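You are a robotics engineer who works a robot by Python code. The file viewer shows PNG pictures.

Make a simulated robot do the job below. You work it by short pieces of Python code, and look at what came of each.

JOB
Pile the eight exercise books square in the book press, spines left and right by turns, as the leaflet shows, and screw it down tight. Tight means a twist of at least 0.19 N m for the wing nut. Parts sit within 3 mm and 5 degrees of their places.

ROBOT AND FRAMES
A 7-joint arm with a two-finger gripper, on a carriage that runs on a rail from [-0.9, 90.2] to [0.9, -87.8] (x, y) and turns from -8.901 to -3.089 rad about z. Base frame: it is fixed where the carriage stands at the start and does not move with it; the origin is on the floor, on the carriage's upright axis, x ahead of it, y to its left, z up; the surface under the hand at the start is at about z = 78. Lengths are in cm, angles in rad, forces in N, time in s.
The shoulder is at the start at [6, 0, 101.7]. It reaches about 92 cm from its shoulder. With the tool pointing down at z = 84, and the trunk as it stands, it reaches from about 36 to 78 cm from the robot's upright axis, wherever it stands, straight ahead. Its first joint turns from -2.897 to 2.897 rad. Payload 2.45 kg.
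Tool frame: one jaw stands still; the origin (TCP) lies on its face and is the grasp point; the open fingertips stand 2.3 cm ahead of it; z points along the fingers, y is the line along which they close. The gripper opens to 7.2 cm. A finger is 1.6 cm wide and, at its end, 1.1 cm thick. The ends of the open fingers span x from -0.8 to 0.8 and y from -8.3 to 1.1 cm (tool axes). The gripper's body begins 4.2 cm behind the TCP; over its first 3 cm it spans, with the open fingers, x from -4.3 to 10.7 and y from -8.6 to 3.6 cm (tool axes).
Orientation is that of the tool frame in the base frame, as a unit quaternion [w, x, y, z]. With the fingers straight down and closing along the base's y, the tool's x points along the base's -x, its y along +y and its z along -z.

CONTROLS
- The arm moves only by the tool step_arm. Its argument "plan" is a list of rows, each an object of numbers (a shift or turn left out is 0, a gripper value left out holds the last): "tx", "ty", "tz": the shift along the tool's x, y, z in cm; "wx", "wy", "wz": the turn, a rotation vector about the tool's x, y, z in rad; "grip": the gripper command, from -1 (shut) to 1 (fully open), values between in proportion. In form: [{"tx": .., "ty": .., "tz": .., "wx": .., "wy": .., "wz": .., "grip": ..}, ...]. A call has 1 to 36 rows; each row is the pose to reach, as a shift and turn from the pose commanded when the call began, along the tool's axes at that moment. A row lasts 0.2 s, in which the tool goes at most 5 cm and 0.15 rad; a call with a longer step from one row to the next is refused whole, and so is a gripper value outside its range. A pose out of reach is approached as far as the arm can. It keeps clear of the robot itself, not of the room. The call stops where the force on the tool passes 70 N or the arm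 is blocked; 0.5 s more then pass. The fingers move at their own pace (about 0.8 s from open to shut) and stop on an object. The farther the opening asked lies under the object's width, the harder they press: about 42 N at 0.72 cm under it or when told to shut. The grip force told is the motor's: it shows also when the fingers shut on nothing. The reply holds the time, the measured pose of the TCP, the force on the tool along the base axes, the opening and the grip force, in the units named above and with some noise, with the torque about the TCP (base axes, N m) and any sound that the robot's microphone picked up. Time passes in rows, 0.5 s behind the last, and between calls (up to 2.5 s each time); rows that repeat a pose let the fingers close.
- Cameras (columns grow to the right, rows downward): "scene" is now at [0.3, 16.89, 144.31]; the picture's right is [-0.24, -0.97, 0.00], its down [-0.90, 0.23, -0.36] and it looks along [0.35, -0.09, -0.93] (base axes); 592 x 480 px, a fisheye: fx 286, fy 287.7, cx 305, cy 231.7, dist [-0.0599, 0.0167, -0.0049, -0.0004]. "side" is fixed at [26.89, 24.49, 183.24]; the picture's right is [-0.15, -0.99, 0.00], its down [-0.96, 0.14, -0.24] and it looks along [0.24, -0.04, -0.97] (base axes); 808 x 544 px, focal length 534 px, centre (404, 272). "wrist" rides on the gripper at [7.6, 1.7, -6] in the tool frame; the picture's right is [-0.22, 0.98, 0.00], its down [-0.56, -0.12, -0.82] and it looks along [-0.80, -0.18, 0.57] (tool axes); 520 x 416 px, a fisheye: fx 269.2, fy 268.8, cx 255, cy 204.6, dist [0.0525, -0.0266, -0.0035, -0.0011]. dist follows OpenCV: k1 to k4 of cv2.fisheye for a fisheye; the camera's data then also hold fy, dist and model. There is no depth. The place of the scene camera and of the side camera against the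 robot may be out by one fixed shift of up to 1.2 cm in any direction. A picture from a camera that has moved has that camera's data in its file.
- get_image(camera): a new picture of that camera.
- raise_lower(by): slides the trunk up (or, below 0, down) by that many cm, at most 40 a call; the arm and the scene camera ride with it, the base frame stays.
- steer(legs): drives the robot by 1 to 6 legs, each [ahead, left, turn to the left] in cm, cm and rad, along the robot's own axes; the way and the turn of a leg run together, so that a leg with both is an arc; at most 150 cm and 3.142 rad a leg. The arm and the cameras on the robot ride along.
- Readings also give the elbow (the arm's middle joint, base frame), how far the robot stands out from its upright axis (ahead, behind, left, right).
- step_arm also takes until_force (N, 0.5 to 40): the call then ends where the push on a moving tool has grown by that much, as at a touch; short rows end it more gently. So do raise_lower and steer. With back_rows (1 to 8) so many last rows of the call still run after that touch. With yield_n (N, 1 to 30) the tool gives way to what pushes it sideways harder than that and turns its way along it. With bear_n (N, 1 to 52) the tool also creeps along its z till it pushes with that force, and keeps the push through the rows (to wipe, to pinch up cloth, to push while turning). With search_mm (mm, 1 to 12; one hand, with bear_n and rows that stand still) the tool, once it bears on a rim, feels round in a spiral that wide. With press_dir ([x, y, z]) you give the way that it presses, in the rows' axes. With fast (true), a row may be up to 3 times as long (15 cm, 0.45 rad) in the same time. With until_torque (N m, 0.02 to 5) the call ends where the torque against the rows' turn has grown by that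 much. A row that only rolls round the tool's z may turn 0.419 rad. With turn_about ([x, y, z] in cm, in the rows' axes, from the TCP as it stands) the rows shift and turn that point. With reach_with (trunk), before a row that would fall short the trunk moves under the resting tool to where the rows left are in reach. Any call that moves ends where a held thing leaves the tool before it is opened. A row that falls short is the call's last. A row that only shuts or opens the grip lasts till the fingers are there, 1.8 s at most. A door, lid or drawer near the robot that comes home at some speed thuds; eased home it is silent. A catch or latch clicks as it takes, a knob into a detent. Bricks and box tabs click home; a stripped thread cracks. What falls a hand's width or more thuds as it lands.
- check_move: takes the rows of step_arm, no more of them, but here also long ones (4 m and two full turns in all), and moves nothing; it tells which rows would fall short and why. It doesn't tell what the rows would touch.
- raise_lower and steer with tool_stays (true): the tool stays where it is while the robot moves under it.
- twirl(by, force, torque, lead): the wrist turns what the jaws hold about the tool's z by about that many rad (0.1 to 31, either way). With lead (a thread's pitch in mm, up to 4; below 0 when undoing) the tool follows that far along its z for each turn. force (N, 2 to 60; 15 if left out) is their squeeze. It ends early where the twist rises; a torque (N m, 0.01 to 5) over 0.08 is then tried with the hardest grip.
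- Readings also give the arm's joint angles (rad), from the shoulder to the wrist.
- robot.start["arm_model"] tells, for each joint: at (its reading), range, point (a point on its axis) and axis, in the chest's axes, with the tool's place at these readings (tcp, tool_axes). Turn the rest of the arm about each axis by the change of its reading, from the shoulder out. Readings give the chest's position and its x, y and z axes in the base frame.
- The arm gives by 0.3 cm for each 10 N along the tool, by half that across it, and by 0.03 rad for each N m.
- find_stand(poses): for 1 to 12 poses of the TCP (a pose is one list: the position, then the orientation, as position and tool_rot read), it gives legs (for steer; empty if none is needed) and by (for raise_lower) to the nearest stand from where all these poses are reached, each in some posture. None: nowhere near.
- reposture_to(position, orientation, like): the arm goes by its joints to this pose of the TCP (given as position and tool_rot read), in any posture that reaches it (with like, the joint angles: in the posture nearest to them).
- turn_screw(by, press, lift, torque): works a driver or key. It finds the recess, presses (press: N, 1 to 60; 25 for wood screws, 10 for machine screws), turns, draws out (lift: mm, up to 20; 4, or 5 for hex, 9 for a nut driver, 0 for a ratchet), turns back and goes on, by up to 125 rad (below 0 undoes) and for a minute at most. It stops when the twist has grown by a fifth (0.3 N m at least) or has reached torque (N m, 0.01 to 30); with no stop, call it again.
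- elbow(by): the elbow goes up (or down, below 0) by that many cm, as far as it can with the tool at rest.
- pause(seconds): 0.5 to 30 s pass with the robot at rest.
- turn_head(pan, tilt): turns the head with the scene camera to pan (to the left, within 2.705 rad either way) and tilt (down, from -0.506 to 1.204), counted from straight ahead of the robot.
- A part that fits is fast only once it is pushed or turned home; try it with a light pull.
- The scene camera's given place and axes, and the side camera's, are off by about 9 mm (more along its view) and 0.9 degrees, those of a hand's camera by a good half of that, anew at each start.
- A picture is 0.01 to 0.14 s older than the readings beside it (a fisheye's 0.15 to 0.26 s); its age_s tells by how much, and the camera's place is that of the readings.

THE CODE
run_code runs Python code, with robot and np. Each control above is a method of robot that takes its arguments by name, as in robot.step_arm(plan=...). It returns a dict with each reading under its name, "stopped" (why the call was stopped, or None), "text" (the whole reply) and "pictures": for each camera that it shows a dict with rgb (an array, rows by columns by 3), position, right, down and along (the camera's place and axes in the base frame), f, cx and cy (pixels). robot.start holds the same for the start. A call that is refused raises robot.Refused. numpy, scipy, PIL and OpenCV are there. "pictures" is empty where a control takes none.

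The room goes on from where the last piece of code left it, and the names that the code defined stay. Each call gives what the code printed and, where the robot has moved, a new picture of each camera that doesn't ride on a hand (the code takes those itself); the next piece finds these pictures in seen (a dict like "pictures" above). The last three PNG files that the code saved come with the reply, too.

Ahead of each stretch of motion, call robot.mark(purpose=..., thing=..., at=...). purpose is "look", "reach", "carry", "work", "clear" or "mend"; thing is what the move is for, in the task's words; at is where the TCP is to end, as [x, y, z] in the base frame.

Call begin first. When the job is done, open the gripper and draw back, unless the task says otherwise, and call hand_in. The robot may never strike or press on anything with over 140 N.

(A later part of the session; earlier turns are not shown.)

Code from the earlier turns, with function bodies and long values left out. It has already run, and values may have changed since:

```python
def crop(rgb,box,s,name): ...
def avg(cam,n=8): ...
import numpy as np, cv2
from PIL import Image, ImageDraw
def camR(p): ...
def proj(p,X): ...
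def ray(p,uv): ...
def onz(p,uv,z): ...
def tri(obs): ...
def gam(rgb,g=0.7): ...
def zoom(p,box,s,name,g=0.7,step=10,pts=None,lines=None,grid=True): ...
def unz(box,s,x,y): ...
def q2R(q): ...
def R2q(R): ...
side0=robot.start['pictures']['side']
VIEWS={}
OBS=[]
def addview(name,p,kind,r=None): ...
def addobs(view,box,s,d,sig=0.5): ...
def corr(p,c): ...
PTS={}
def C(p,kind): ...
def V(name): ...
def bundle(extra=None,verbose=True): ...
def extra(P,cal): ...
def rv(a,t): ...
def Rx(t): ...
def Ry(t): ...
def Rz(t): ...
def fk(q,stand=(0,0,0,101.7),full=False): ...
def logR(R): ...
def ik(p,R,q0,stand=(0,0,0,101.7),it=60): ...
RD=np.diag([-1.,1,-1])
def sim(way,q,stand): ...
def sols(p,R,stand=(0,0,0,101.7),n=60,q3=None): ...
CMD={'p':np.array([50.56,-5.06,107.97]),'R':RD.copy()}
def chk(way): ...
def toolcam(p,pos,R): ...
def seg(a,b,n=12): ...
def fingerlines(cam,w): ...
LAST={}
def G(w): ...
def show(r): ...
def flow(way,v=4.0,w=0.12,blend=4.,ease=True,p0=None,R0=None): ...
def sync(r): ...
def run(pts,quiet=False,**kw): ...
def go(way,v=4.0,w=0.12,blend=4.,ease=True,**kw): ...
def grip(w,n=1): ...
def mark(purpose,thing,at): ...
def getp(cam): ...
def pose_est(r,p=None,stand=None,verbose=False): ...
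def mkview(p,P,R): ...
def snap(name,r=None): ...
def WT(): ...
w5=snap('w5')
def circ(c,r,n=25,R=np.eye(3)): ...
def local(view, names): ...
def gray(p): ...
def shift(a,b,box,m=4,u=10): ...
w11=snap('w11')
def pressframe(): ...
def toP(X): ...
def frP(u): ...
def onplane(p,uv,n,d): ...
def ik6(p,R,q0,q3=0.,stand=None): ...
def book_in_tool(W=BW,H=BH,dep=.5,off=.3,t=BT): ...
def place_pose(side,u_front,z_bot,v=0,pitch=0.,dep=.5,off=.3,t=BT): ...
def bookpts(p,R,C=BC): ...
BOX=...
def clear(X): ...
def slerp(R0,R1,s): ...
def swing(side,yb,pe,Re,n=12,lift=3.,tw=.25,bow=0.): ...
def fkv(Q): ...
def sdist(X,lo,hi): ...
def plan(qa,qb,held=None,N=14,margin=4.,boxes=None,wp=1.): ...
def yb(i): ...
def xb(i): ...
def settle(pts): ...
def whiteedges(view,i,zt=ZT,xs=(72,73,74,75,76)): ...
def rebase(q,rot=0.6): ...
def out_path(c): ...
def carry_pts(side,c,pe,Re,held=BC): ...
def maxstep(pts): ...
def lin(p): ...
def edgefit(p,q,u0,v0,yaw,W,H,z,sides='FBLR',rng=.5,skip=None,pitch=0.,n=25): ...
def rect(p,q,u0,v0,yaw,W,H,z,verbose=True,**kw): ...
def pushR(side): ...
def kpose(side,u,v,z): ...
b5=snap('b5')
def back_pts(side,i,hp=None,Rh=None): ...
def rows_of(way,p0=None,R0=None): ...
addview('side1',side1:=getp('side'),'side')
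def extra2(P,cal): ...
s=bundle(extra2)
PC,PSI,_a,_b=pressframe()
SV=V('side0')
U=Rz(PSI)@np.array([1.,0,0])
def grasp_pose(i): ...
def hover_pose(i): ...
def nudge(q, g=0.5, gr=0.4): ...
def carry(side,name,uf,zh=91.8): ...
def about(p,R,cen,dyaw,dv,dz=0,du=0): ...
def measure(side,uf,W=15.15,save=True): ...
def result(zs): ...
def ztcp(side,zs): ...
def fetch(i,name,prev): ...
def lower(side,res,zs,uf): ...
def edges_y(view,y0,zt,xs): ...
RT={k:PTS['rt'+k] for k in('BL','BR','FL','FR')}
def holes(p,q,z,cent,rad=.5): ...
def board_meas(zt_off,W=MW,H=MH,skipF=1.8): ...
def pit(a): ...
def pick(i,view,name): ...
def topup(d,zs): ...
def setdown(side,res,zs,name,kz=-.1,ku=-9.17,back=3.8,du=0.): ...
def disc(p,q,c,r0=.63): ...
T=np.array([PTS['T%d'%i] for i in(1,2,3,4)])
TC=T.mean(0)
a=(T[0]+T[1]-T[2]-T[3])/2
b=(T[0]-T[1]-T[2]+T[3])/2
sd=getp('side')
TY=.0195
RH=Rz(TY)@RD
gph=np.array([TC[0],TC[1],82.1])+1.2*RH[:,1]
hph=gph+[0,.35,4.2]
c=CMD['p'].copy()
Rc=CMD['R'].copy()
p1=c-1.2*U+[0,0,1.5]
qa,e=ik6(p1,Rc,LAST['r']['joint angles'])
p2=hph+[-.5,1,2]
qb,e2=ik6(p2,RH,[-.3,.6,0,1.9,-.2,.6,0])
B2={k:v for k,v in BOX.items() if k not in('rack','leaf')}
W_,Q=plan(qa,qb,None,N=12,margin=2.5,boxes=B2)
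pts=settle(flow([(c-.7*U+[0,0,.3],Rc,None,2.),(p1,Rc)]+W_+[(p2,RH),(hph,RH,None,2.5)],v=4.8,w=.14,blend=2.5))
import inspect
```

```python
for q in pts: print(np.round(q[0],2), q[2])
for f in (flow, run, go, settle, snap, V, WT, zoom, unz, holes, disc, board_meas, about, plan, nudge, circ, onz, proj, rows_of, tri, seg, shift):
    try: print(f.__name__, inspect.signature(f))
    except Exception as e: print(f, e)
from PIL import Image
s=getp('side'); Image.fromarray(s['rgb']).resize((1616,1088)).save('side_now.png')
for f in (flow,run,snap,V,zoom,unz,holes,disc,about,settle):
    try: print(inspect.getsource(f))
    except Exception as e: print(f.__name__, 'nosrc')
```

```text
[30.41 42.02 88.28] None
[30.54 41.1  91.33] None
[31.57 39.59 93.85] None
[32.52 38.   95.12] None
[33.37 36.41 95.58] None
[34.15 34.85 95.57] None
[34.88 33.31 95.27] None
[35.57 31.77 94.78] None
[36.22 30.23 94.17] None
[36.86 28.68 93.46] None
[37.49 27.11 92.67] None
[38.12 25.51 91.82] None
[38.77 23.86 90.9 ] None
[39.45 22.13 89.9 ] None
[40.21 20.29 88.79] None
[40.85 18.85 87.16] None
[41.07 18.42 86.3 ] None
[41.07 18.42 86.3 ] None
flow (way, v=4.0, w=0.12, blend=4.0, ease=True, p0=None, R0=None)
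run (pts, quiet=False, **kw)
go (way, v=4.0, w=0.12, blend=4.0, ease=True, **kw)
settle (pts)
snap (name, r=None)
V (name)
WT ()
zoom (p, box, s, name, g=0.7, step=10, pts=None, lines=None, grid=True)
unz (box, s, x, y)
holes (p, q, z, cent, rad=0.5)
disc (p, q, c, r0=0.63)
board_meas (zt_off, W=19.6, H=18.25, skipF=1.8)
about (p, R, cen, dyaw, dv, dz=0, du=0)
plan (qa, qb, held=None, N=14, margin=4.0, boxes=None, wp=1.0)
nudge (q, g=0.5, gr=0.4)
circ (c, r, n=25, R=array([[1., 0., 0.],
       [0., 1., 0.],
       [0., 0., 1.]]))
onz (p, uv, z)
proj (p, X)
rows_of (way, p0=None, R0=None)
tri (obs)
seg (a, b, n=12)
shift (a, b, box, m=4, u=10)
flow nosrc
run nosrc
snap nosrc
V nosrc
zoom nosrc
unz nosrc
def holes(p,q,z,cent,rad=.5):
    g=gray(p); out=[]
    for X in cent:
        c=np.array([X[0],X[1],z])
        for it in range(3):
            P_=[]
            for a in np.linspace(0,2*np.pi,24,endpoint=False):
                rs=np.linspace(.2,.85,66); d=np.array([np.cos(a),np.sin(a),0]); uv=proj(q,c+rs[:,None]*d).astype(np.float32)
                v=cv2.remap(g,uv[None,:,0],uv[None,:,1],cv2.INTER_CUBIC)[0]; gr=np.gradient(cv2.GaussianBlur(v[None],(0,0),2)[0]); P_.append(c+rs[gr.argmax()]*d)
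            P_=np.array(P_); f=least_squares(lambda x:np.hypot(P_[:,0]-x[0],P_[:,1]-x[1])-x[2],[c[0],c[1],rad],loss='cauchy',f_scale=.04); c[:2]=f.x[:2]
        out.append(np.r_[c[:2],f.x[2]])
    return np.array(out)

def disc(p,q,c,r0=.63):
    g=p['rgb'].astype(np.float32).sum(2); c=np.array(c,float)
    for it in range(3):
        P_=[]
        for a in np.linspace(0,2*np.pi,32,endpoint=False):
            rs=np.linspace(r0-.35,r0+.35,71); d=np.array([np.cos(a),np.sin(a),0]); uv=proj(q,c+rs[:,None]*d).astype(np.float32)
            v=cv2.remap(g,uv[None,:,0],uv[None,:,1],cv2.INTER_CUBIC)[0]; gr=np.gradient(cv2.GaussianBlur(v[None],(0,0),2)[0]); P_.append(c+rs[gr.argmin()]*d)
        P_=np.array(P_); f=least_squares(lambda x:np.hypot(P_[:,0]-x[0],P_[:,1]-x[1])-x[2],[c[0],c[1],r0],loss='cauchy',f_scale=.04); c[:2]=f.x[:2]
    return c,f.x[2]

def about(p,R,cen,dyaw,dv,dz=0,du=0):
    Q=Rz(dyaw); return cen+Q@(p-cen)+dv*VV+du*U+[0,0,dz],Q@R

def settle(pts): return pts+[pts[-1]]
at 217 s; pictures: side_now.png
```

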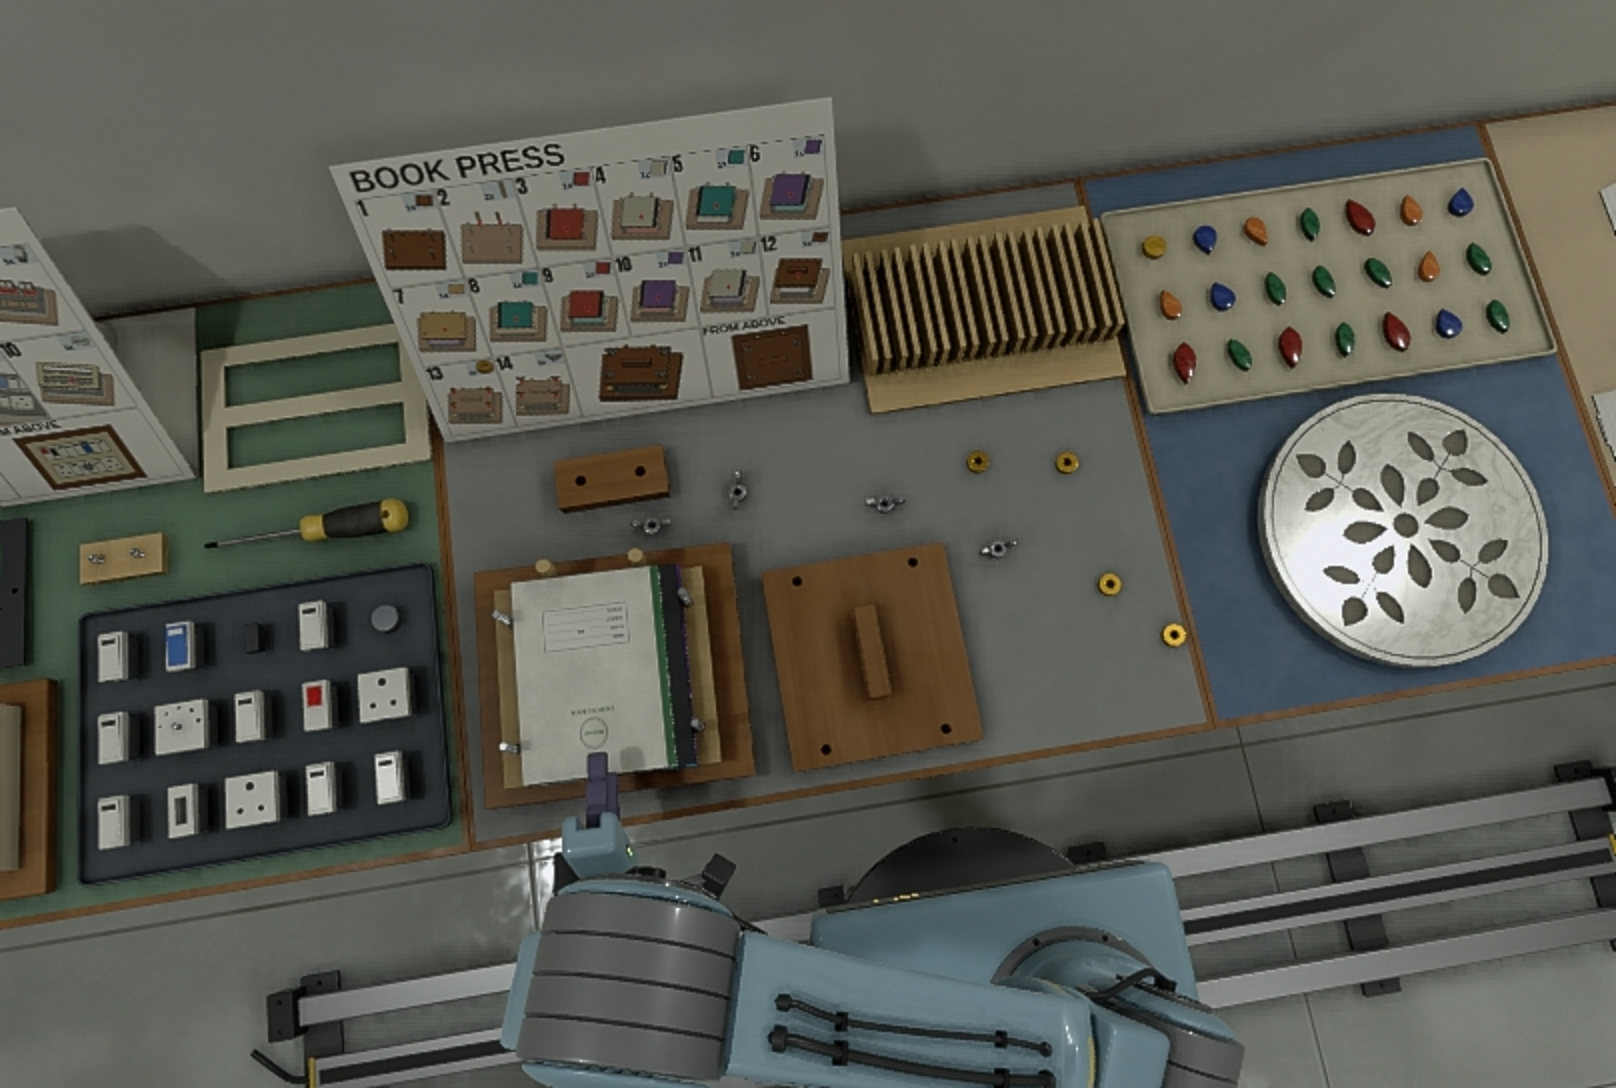

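```python
mark('reach','top plate',gph)
r=run(pts)
p=snap('h0'); Image.fromarray(p['rgb']).resize((1040,832)).save('h0.png')
print(p['P'], logR(RH.T@p['R']))
```

```text
t 221.4 pos [40.98, 18.65, 86.32] dcmd [-0.09  0.23  0.02] drot [0.0, -0.002, -0.0055] F [-0.7, -0.8, -0.4] T [0.0, 0.0, -0.01] w 3.38 gf 0.1 stop None
   q [0.178, 0.663, 0.696, 2.295, -1.112, 0.581, 1.14] elbow [33.32, 2.44, 131.83] trunk [-50.0, 9.0]
   | joints allow a turn about the tool's z of: [5.236, -4.189]
   est [41.   18.6  86.37] spread [[0.03, -0.04, 0.03], [-0.02, 0.05, -0.05], [-0.0, -0.01, 0.03]] rot-cmd [0.0015, -0.0027, -0.0035] fk-cam [-0.0004, -0.0007, -0.001]
[41.   18.6  86.37] [-0. -0.  0.]
at 221 s; pictures: scene, side, h0.png
```

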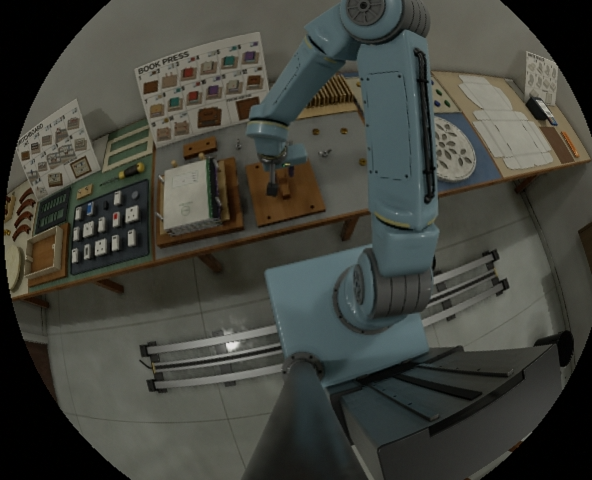

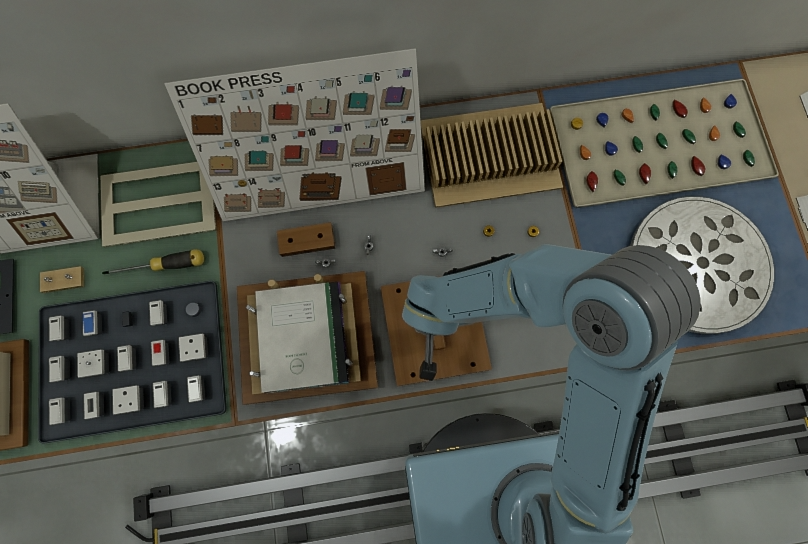

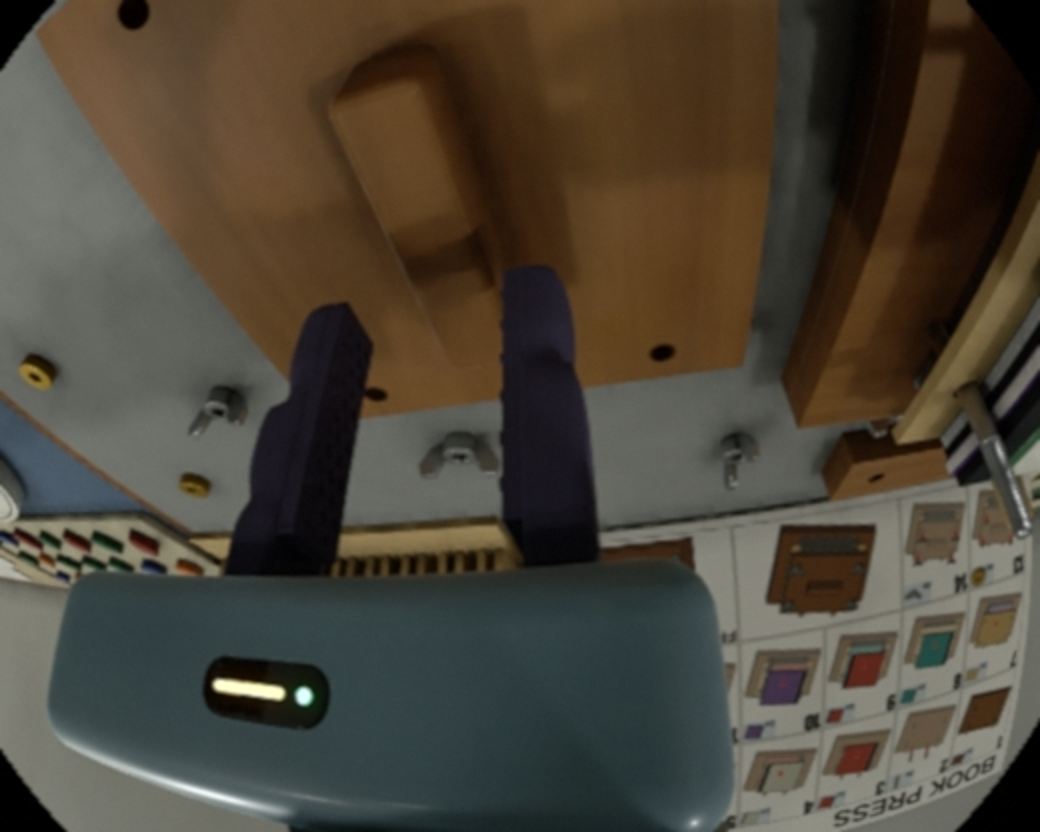

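```python
q=V('h0')
TH=[np.array(PTS[k]) for k in ('T1','T2','T3','T4')]
print(np.round(TH,2))
for X in TH: print(np.round(proj(q,X),1))
vis=[X for X in TH if 5<proj(q,X).ravel()[0]<515 and 3<proj(q,X).ravel()[1]<410]
print(np.round(holes(p,q,79.41,vis),2))
ex=Rz(0.0195)[:,0]; ey=Rz(0.0195)[:,1]
c=np.array([TC[0],TC[1],81.8])
cor=[c+a*4.55*ex+b*1.15*ey for a,b in((1,1),(1,-1),(-1,-1),(-1,1))]
ln=[proj(q,seg(cor[i],cor[(i+1)%4])) for i in range(4)]+[proj(q,circ(X,0.5)) for X in TH]
zoom(p,(20,0,400,260),3,'z1.png',lines=ln,grid=False)
zoom(p,(140,10,300,210),6,'z2.png',g=0.6,grid=False)
```

```text
[[49.23 22.83 79.4 ]
 [49.45 11.25 79.41]
 [32.95 10.88 79.4 ]
 [32.75 22.51 79.41]]
[[330.8 175.9]]
[[188.2 196.5]]
[[66.6  5.5]]
[[307.3 -77.7]]
[[49.24 22.83  0.46]
 [49.49 11.21  0.44]
 [32.97 10.85  0.48]]
at 221 s; pictures: z1.png, z2.png
```

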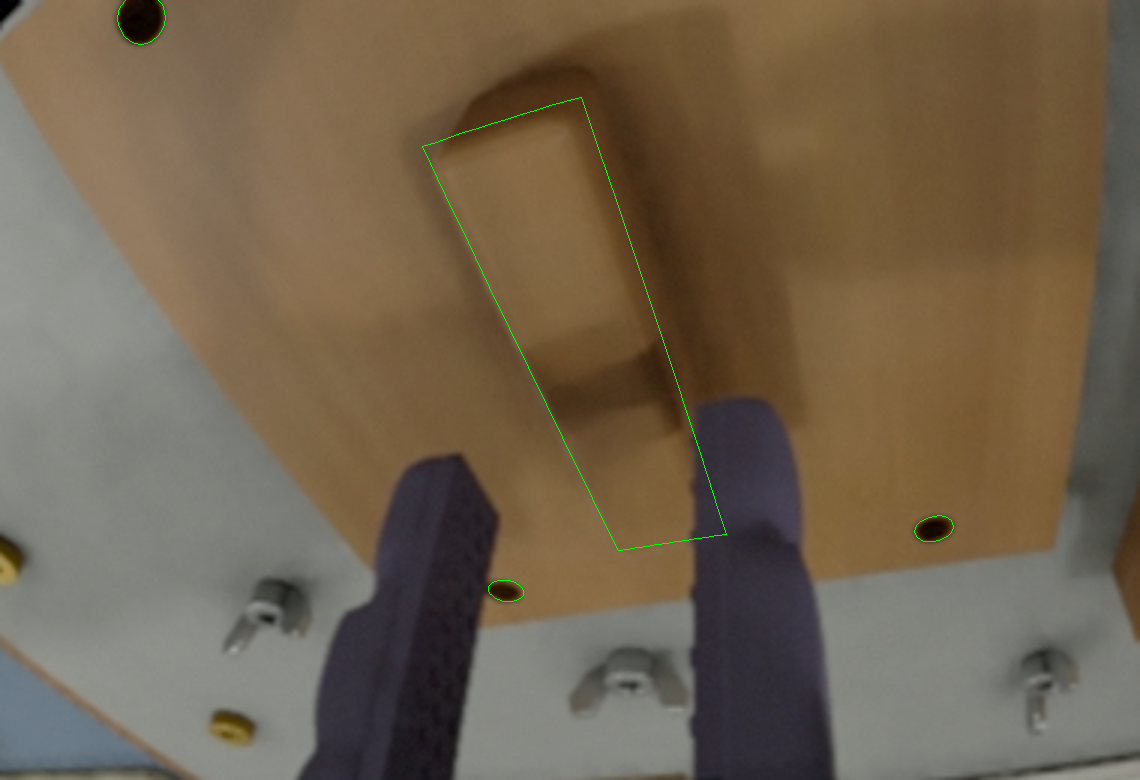

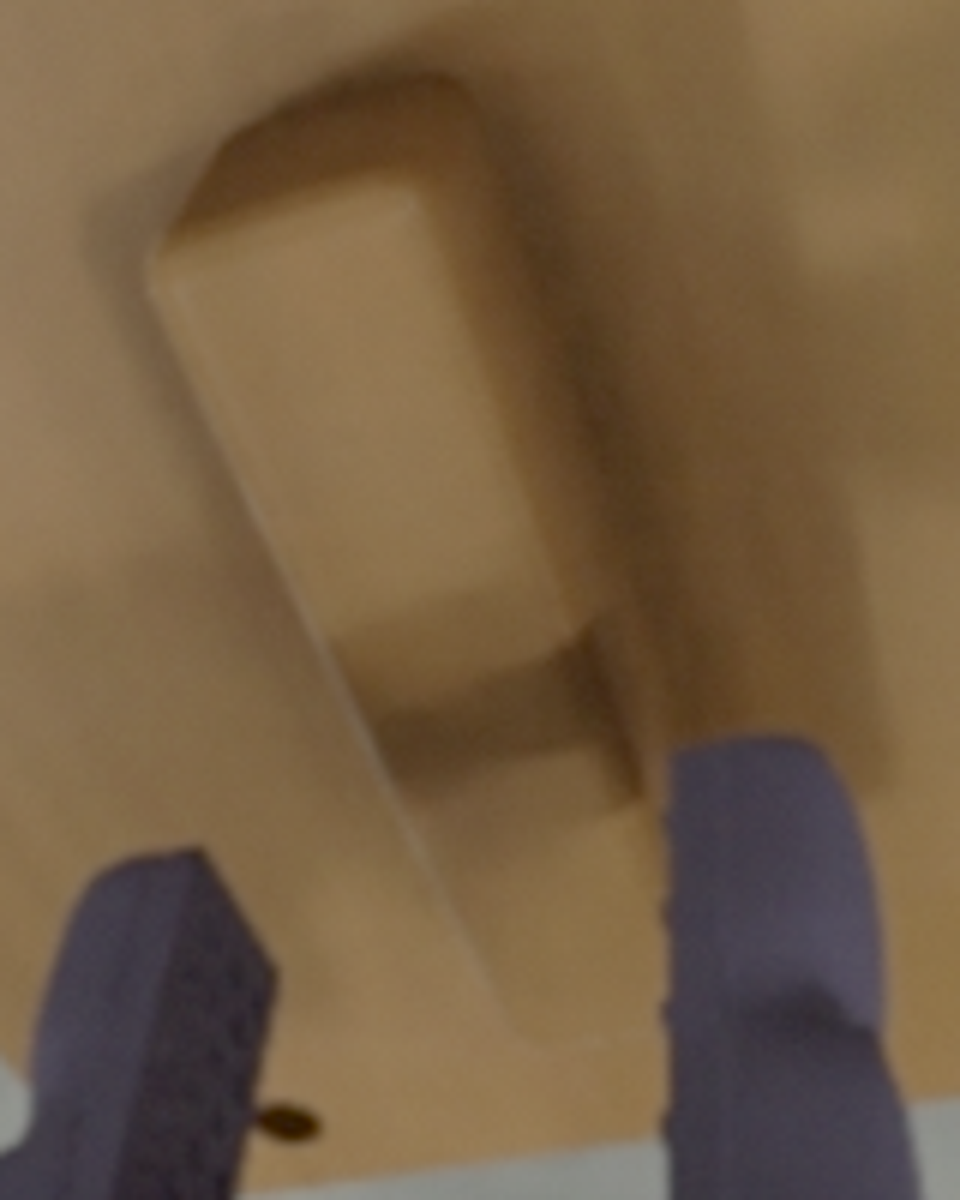

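```python
box=(140,10,300,210)
def toT(X): 
    d=np.array(X)[:2]-np.array(TC)[:2]; return np.round([d@ex[:2],d@ey[:2]],2)
for nm,xy in (('baseR',(468,72)),('baseL',(222,132))): print(nm,toT(onz(q,unz(box,6,*xy),79.41)))
for z in (81.4,81.6,81.8,82,82.2):
    print(z,[ (nm,toT(onz(q,unz(box,6,*xy),z))) for nm,xy in (('nL',(147,262)),('nR',(445,170)),('fL',(520,1047)),('midL',(330,660)),('midR',(585,635)))])
print(np.round(toT(p['P']),2))
```

```text
baseR [-4.29  0.98]
baseL [-4.41 -1.06]
81.4 [('nL', array([-4.16, -1.27])), ('nR', array([-4.17,  1.  ])), ('fL', array([ 5.11, -1.32])), ('midL', array([-0.31, -1.32])), ('midR', array([-0.  ,  0.85]))]
81.6 [('nL', array([-4.23, -1.18])), ('nR', array([-4.24,  1.05])), ('fL', array([ 4.88, -1.23])), ('midL', array([-0.44, -1.23])), ('midR', array([-0.14,  0.9 ]))]
81.8 [('nL', array([-4.29, -1.1 ])), ('nR', array([-4.3 ,  1.09])), ('fL', array([ 4.64, -1.15])), ('midL', array([-0.58, -1.14])), ('midR', array([-0.28,  0.95]))]
82 [('nL', array([-4.36, -1.01])), ('nR', array([-4.37,  1.14])), ('fL', array([ 4.41, -1.06])), ('midL', array([-0.71, -1.06])), ('midR', array([-0.42,  1.  ]))]
82.2 [('nL', array([-4.42, -0.92])), ('nR', array([-4.43,  1.18])), ('fL', array([ 4.18, -0.97])), ('midL', array([-0.85, -0.97])), ('midR', array([-0.56,  1.04]))]
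[-0.06  1.73]
at 221 s; pictures: none, as the robot has not moved
```

```python
c0=np.array([TC[0],TC[1],0.])
a1=c0+1.35*ey+[0,0,83.2]; g1=c0+1.08*ey+[0,0,82.1]
mark('reach','top plate',g1)
pts=flow([(a1,RH,None,2.5),(g1,RH,None,1.0)],v=2.5,blend=0.8)
pts=pts+[(g1,RH,-1.0)]*5
for q_ in pts: print(np.round(q_[0],2),q_[2])
r=run(pts)
p=snap('h1'); q=V('h1')
for X in TH: print(np.round(proj(q,X),1))
ln=[proj(q,circ(X,0.5)) for X in TH]
zoom(p,(0,0,520,416),2,'z1.png',lines=ln,grid=False)
```

```text
[41.07 18.3  84.49] None
[41.07 18.12 82.8 ] None
[41.08 17.95 82.1 ] None
[41.08 17.95 82.1 ] -1.0
[41.08 17.95 82.1 ] -1.0
[41.08 17.95 82.1 ] -1.0
[41.08 17.95 82.1 ] -1.0
[41.08 17.95 82.1 ] -1.0
t 223.8 pos [41.08, 18.12, 82.2] dcmd [0.   0.17 0.1 ] drot [0.0, -0.002, -0.0055] F [0.9, -0.6, -0.5] T [0.14, 0.02, 0.01] w 2.15 gf 41.7 stop None
   q [0.094, 0.742, 0.571, 2.302, -1.264, 0.476, 1.318] elbow [35.64, 4.17, 129.17] trunk [-50.0, 9.0]
   | mean force: [0.49, -0.62, 1.22]
   | joints allow a turn about the tool's z of: [4.363, -4.363]
   est [41.01 18.17 82.19] spread [[0.02, 0.01, 0.07], [0.07, -0.05, 0.01], [-0.09, 0.03, -0.09]] rot-cmd [0.0016, -0.003, -0.0028] fk-cam [0.0015, 0.0004, 0.0015]
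[[347.3 222.5]]
[[186.1 241.1]]
[[21.9 35.1]]
[[347.5 -82.8]]
at 224 s; pictures: scene, side, z1.png
```

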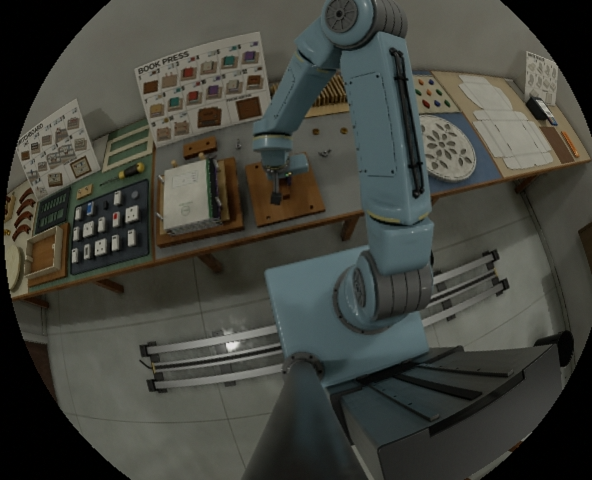

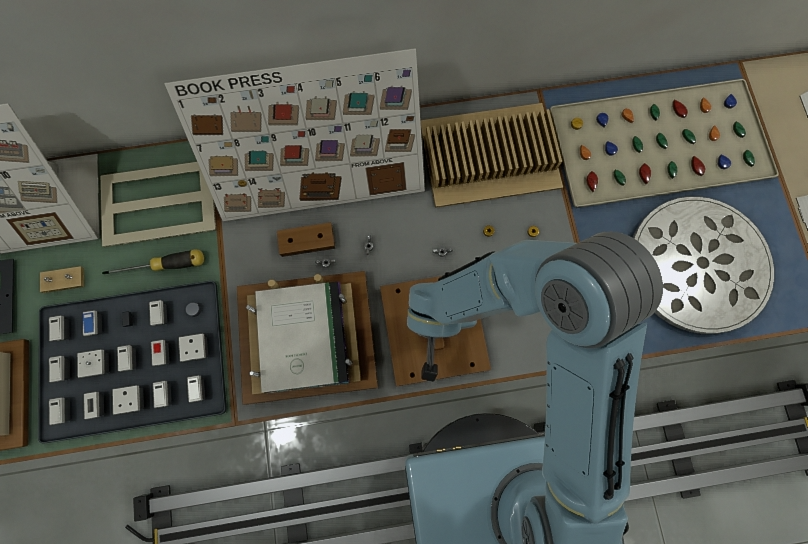

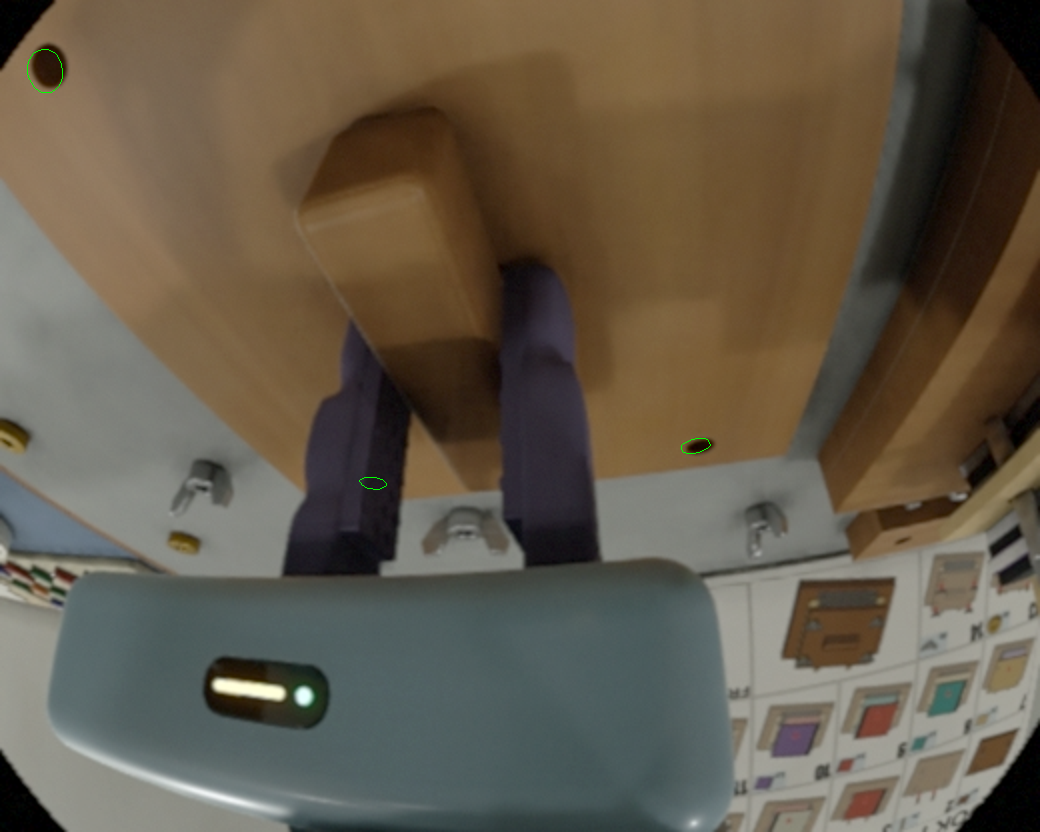

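```python
hs=holes(p,q,79.41,[TH[0],TH[2]]); print(np.round(hs,3))
cen=np.r_[hs[:,:2].mean(0),79.41]; d=hs[0,:2]-hs[1,:2]; print('diag',np.linalg.norm(d),np.hypot(16.53,11.62))
yawp=np.arctan2(d[1],d[0])-np.arctan2(11.62,16.53); print(cen,yawp)
d0=TH[0][:2]-TH[2][:2]; print('before',np.arctan2(d0[1],d0[0])-np.arctan2(11.62,16.53),(TH[0]+TH[2])/2)
print(p['P'],np.round(logR(p['R']@RH.T),4))
# plate in the tool frame
PL_p=p['R'].T@(cen-p['P']); PL_R=p['R'].T@Rz(yawp); print(PL_p)
RTa=np.array([RT[k] for k in ('BL','BR','FL','FR')]); print(np.round(RTa,3)); rc=RTa.mean(0); print(rc,PC,PSI)
print('rod yaw', np.arctan2(*(RTa[0]+RTa[1]-RTa[2]-RTa[3])[[1,0]]), np.arctan2(*(RTa[0]+RTa[2]-RTa[1]-RTa[3])[[1,0]])-np.pi/2)
def plate_pose(ztop,dx=0,dy=0,dyaw=0):
    Rp=Rz(PSI+np.pi/2+dyaw); R=Rp@PL_R.T; return np.array([rc[0]+dx,rc[1]+dy,ztop])-R@PL_p,R
P1,R1=plate_pose(91.3); print(P1, logR(R1@RD.T))
print(sorted(PTS.keys()))
```

```text
[[49.28 22.99  0.47]
 [32.93 11.05  0.5 ]]
diag 20.25343805916659 20.205575963085042
[41.1  17.02 79.41] 0.01806288647625276
before 0.020395713931983583 [41.09 16.85 79.4 ]
[41.01 18.17 82.19] [ 0. -0. -0.]
[-0.07 -1.15  2.78]
[[48.2  49.79 89.23]
 [47.76 33.27 89.27]
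 [36.59 50.12 89.25]
 [36.13 33.59 89.26]]
[42.17 41.69 89.25] [42.17 41.69  0.  ] -0.02742977553315922
rod yaw -0.02822027380160219 -0.02703907049366716
[41.02 41.65 94.08] [ 0.   -0.    1.54]
['HL', 'HR', 'N1', 'N2', 'N3', 'N4', 'PL', 'PR', 'PRt', 'T1', 'T2', 'T3', 'T4', 'W1', 'W2', 'W3', 'W4', 'bBL', 'bBR', 'bFL', 'bFR', 'f1', 'f2', 'f3', 'f4', 'f5', 'f6', 'f7', 'f8', 'g1', 'g10', 'g11', 'g12', 'g13', 'g14', 'g15', 'g2', 'g3', 'g4', 'g6', 'g7', 'g8', 'g9', 'kFL', 'kFR', 'mf', 'mn', 'n1', 'n2', 'n3', 'n4', 'n5', 'n6', 'n7', 'n8', 'rbBL', 'rbBR', 'rbFL', 'rbFR', 'rtBL', 'rtBR', 'rtFL', 'rtFR', 's1', 's2', 's3', 's4', 's5', 's6', 's7', 's8', 'tc1', 'tc2', 'tc3', 'tc4']
at 224 s; pictures: none, as the robot has not moved
```

```python
def ppose(x,y,ztop,yaw):
    R=Rz(yaw)@PL_R.T; return np.array([x,y,ztop])-R@PL_p,R
yf=PSI+np.pi/2
way=[(CMD['p']+[0,-0.1,3.5],CMD['R'],None,3.0),(*ppose(41.2,17.3,92.6,0.5),None,4.5),(*ppose(41.9,33,93.2,1.35),None,4.5),(*ppose(rc[0],rc[1],92.6,yf),None,3.0),(*ppose(rc[0],rc[1],91.4,yf),None,1.2)]
pts=settle(flow(way,v=4.5,w=0.13,blend=3.5))
def clr(P,R):
    c=P+R@PL_p; Rp=R@PL_R; m=99
    for X,rad in [(x,0.4) for x in RTa]+[(frP([9.93,s*4.2,87.6]),0.64) for s in (1,-1)]+[(frP([a,b,86.2]),0) for a in(-9.2,9.2) for b in(-9.8,9.8)]+[(frP([a,b,81]),0) for a in(-12,0,12) for b in(-12.8,12.8)]:
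        l=Rp.T@(np.array(X)-c); dx=max(abs(l[0])-9.8,0); dy=max(abs(l[1])-9.13,0); dz=max(-1.5-l[2],0)
        m=min(m,np.hypot(max(np.hypot(dx,dy)-rad,0),dz))
    return m
for P,R,g in pts: print(np.round(P,2),round(clr(P,R),2))
print(robot.check_move(plan=rows_of(pts))['text'])
```

```text
[41.08 17.92 83.  ] 2.97
[41.05 17.89 85.39] 2.98
[40.95 17.96 88.13] 3.93
[40.82 18.07 90.78] 4.37
[40.69 18.21 93.4 ] 3.6
[40.61 19.13 95.09] 3.48
[40.62 21.14 95.49] 3.42
[40.65 23.42 95.59] 2.67
[40.68 25.7  95.68] 2.13
[40.7  27.97 95.77] 2.22
[40.73 30.25 95.86] 2.31
[40.77 32.61 95.92] 2.37
[40.83 35.32 95.82] 2.27
[40.92 38.3  95.62] 2.07
[41.   40.76 95.23] 1.68
[41.02 41.65 94.54] 0.99
[41.02 41.65 94.18] 0.63
[41.02 41.65 94.18] 0.63
every row is in reach
at 224 s; pictures: scene, side
```

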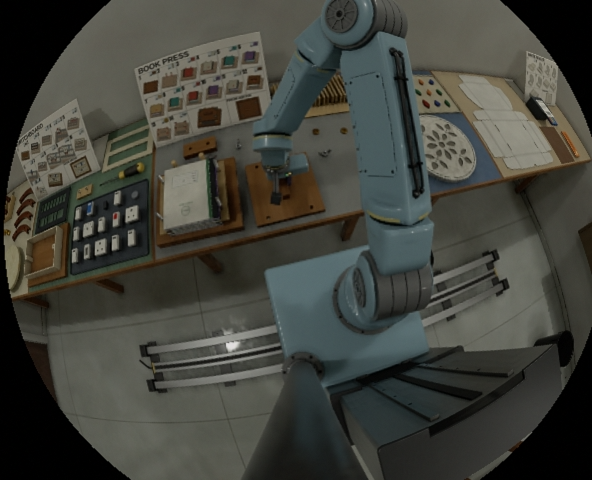

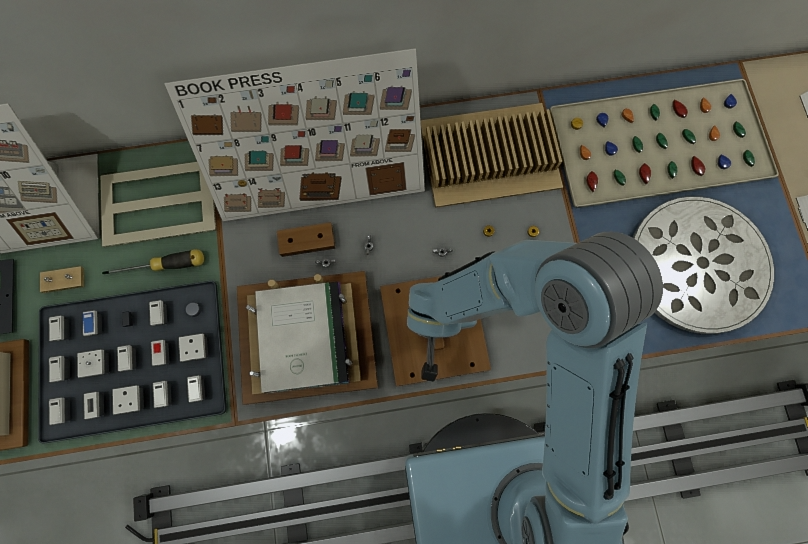

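```python
mark('carry','top plate',plate_pose(87.7)[0])
r=run(pts)
p=snap('h2'); q=V('h2')
def pl_now(P,R):
    c=P+R@PL_p; Rp=R@PL_R; H=np.array([c+Rp@[a*8.265,b*5.81,0] for a,b in((1,-1),(-1,-1),(1,1),(-1,1))]); return c,Rp,H
c,Rp,H=pl_now(p['P'],p['R']); print(np.round(H-RTa,2))
ln=[proj(q,circ(X,0.5)) for X in H]
zoom(p,(0,0,520,416),2,'z1.png',lines=ln,grid=False)
s=getp('side')
zoom(s,(225,255,385,415),6,'z2.png',lines=[proj(SV,circ(X,0.5)) for X in H],grid=False)
```

```text
t 227.6 pos [40.86, 41.67, 94.14] dcmd [-0.16  0.02 -0.04] drot [0.0025, -0.0044, -0.0024] F [0.3, 0.3, -4.5] T [-0.01, 0.06, 0.0] w 2.15 gf 41.4 stop None
   q [-0.143, 0.848, 1.042, 1.806, -1.192, 1.192, -0.33] elbow [37.06, 12.69, 127.27] trunk [-50.0, 9.0]
   | joints allow a turn about the tool's z of: [5.934, -2.618]
   est [40.83 41.63 94.15] spread [[-0.04, -0.03, 0.0], [0.03, 0.04, -0.01], [0.01, -0.01, 0.0]] rot-cmd [0.0026, -0.0052, -0.0001] fk-cam [0.0007, 0.0015, -0.0002]
[[-0.18 -0.    2.2 ]
 [-0.19 -0.01  2.11]
 [-0.18 -0.02  2.12]
 [-0.18 -0.01  2.06]]
at 228 s; pictures: scene, side, z1.png, z2.png
```

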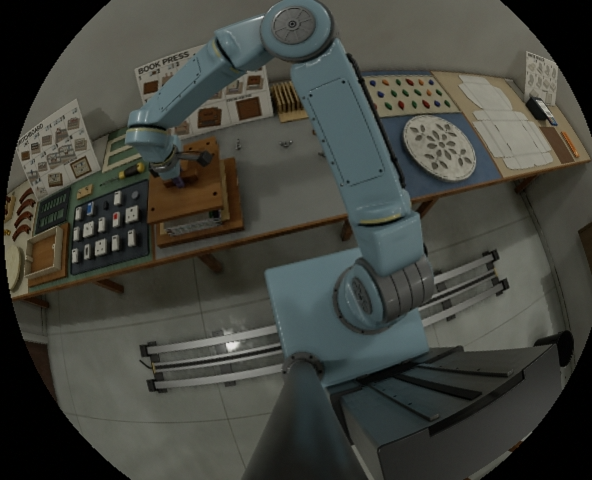

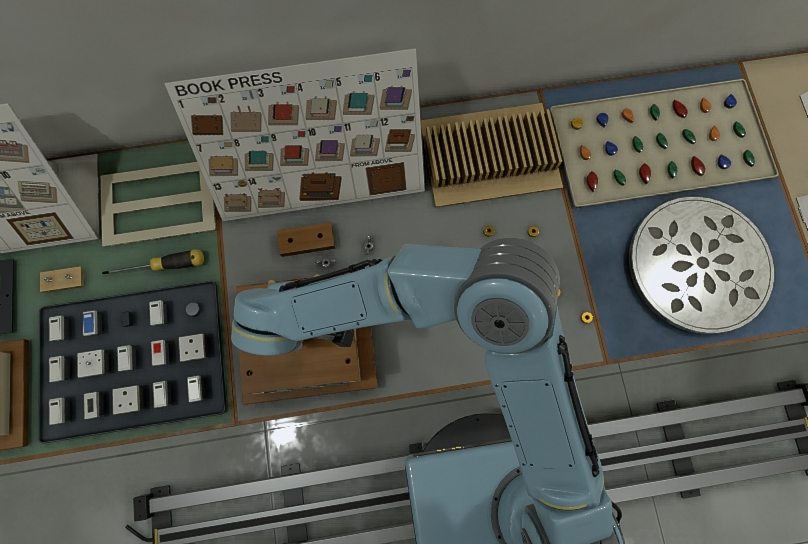

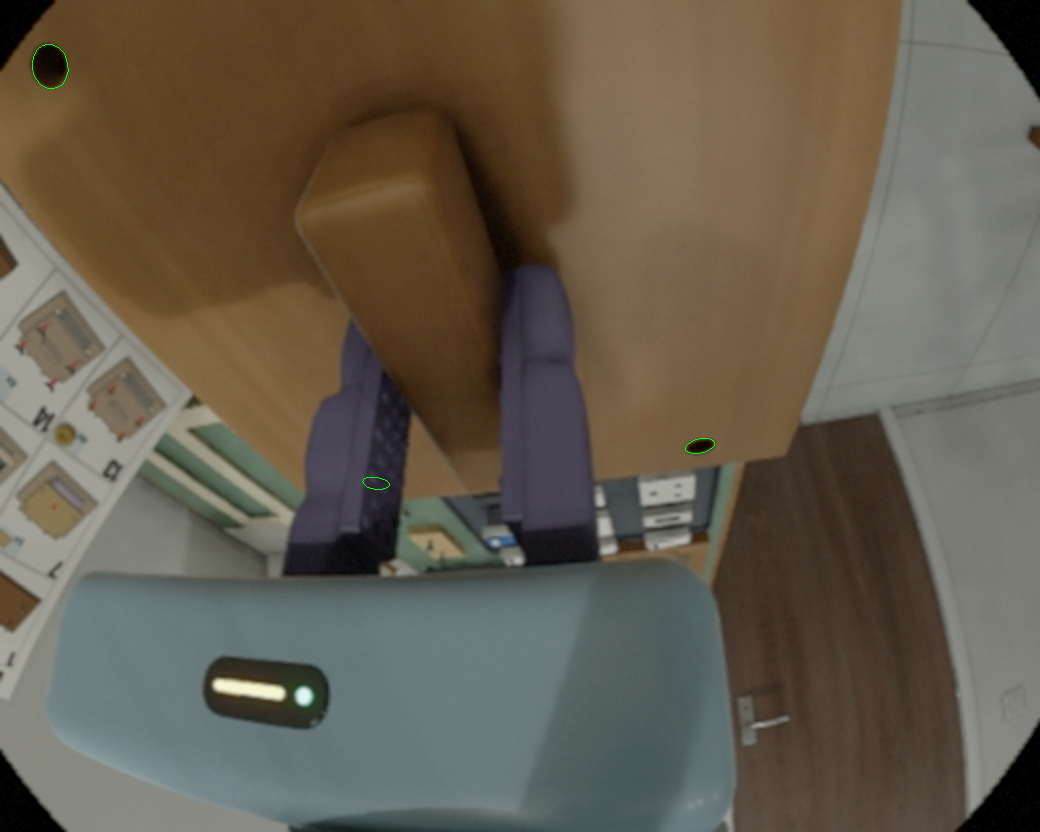

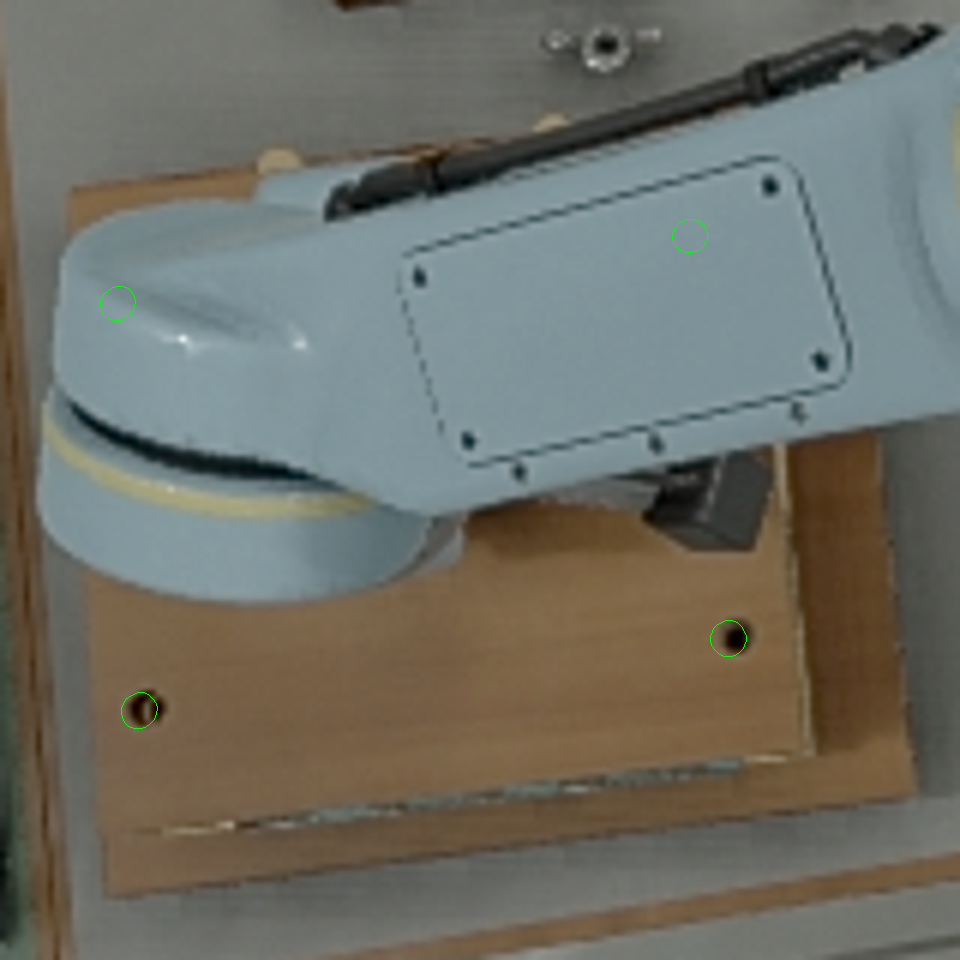

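```python
ss=[getp('side') for i in range(6)]
def avg(ss):
    a=dict(ss[0]); a['rgb']=np.mean([x['rgb'].astype(np.float32) for x in ss],0).round().astype(np.uint8); return a
sa=avg(ss)
for X,T_ in zip(H[2:],RTa[2:]):
    h=holes(sa,SV,X[2],[X])[0]; print(np.round(h,2),'model',np.round(X,2),'hole-rod',np.round(h[:2]-T_[:2],2))
# same estimator on the plate as it lay on the table
print(np.round(holes(side1,SV,79.41,TH)[:,:2]-np.array(TH)[:,:2],2))
zoom(sa,(240,345,370,395),9,'z2.png',lines=[proj(SV,circ(X,0.5)) for X in H[2:]]+[proj(SV,circ(X,0.1)) for X in RTa[2:]],grid=False)
zoom(side1,(240,345,370,395),9,'z1.png',lines=[proj(SV,circ(X,0.4)) for X in RTa[2:]],grid=False)
```

```text
[36.45 49.89  0.5 ] model [36.41 50.1  91.37] hole-rod [-0.14 -0.23]
[35.97 33.31  0.45] model [35.95 33.58 91.32] hole-rod [-0.16 -0.28]
[[-0.   -0.  ]
 [-0.03 -0.04]
 [-0.04 -0.01]
 [-0.08 -0.03]]
at 228 s; pictures: z2.png, z1.png
```

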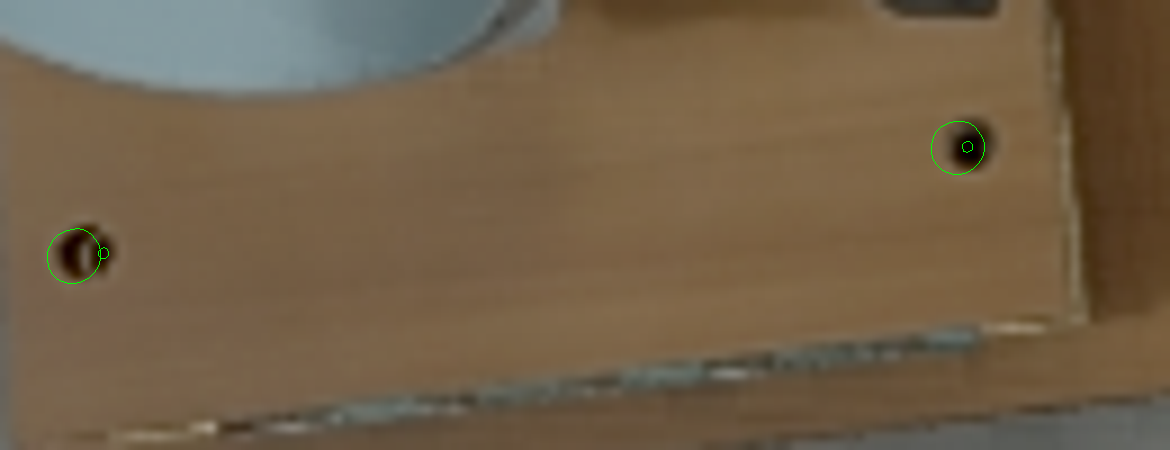

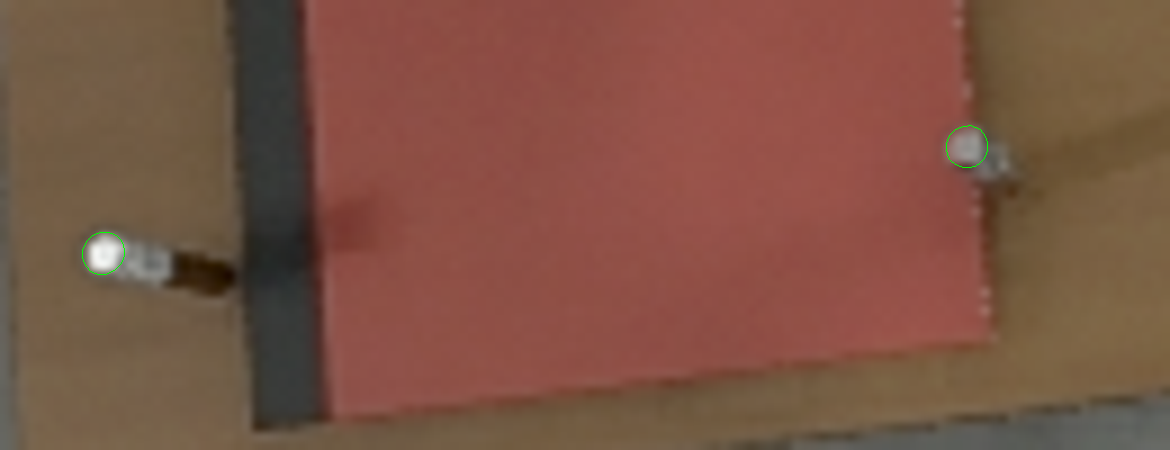

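```python
P2=CMD['p']+[0.10,0.16,-0.42]; R2=CMD['R']
r=run([(P2,R2,None)]*2)
def pl_check():
    p=snap('hx'); c,Rp,H=pl_now(p['P'],p['R']); sa=avg([getp('side') for i in range(6)])
    for X,T_ in zip(H[2:],RTa[2:]):
        h=holes(sa,SV,X[2],[X+[0,-0.2,0]])[0]; print(np.round(h,2),'model-rod',np.round(X-T_,2),'hole-rod',np.round(h[:2]-T_[:2],2))
    zoom(sa,(240,345,370,395),9,'z2.png',lines=[proj(SV,circ([T_[0],T_[1],X[2]],0.5)) for X,T_ in zip(H[2:],RTa[2:])],grid=False)
    return sa
sa=pl_check()
```

```text
t 228.2 pos [40.88, 41.62, 93.64] dcmd [-0.24 -0.19 -0.12] drot [0.0053, -0.0044, -0.0024] F [0.2, -0.3, -3.9] T [-0.01, 0.03, 0.0] w 2.15 gf 41.7 stop None
   q [-0.148, 0.857, 1.033, 1.799, -1.197, 1.187, -0.326] elbow [36.87, 13.02, 127.24] trunk [-50.0, 9.0]
   | joints allow a turn about the tool's z of: [5.934, -2.618]
   est [41.01 41.67 93.67] spread [[0.08, 0.04, 0.05], [-0.13, -0.05, -0.03], [0.05, 0.01, -0.02]] rot-cmd [0.003, -0.0051, -0.002] fk-cam [0.0006, 0.0002, -0.0039]
[36.65 50.06  0.49] model-rod [0.02 0.03 1.65] hole-rod [ 0.07 -0.06]
[36.22 33.52  0.49] model-rod [-0.02  0.04  1.58] hole-rod [ 0.09 -0.07]
at 228 s; pictures: scene, side, z2.png
```

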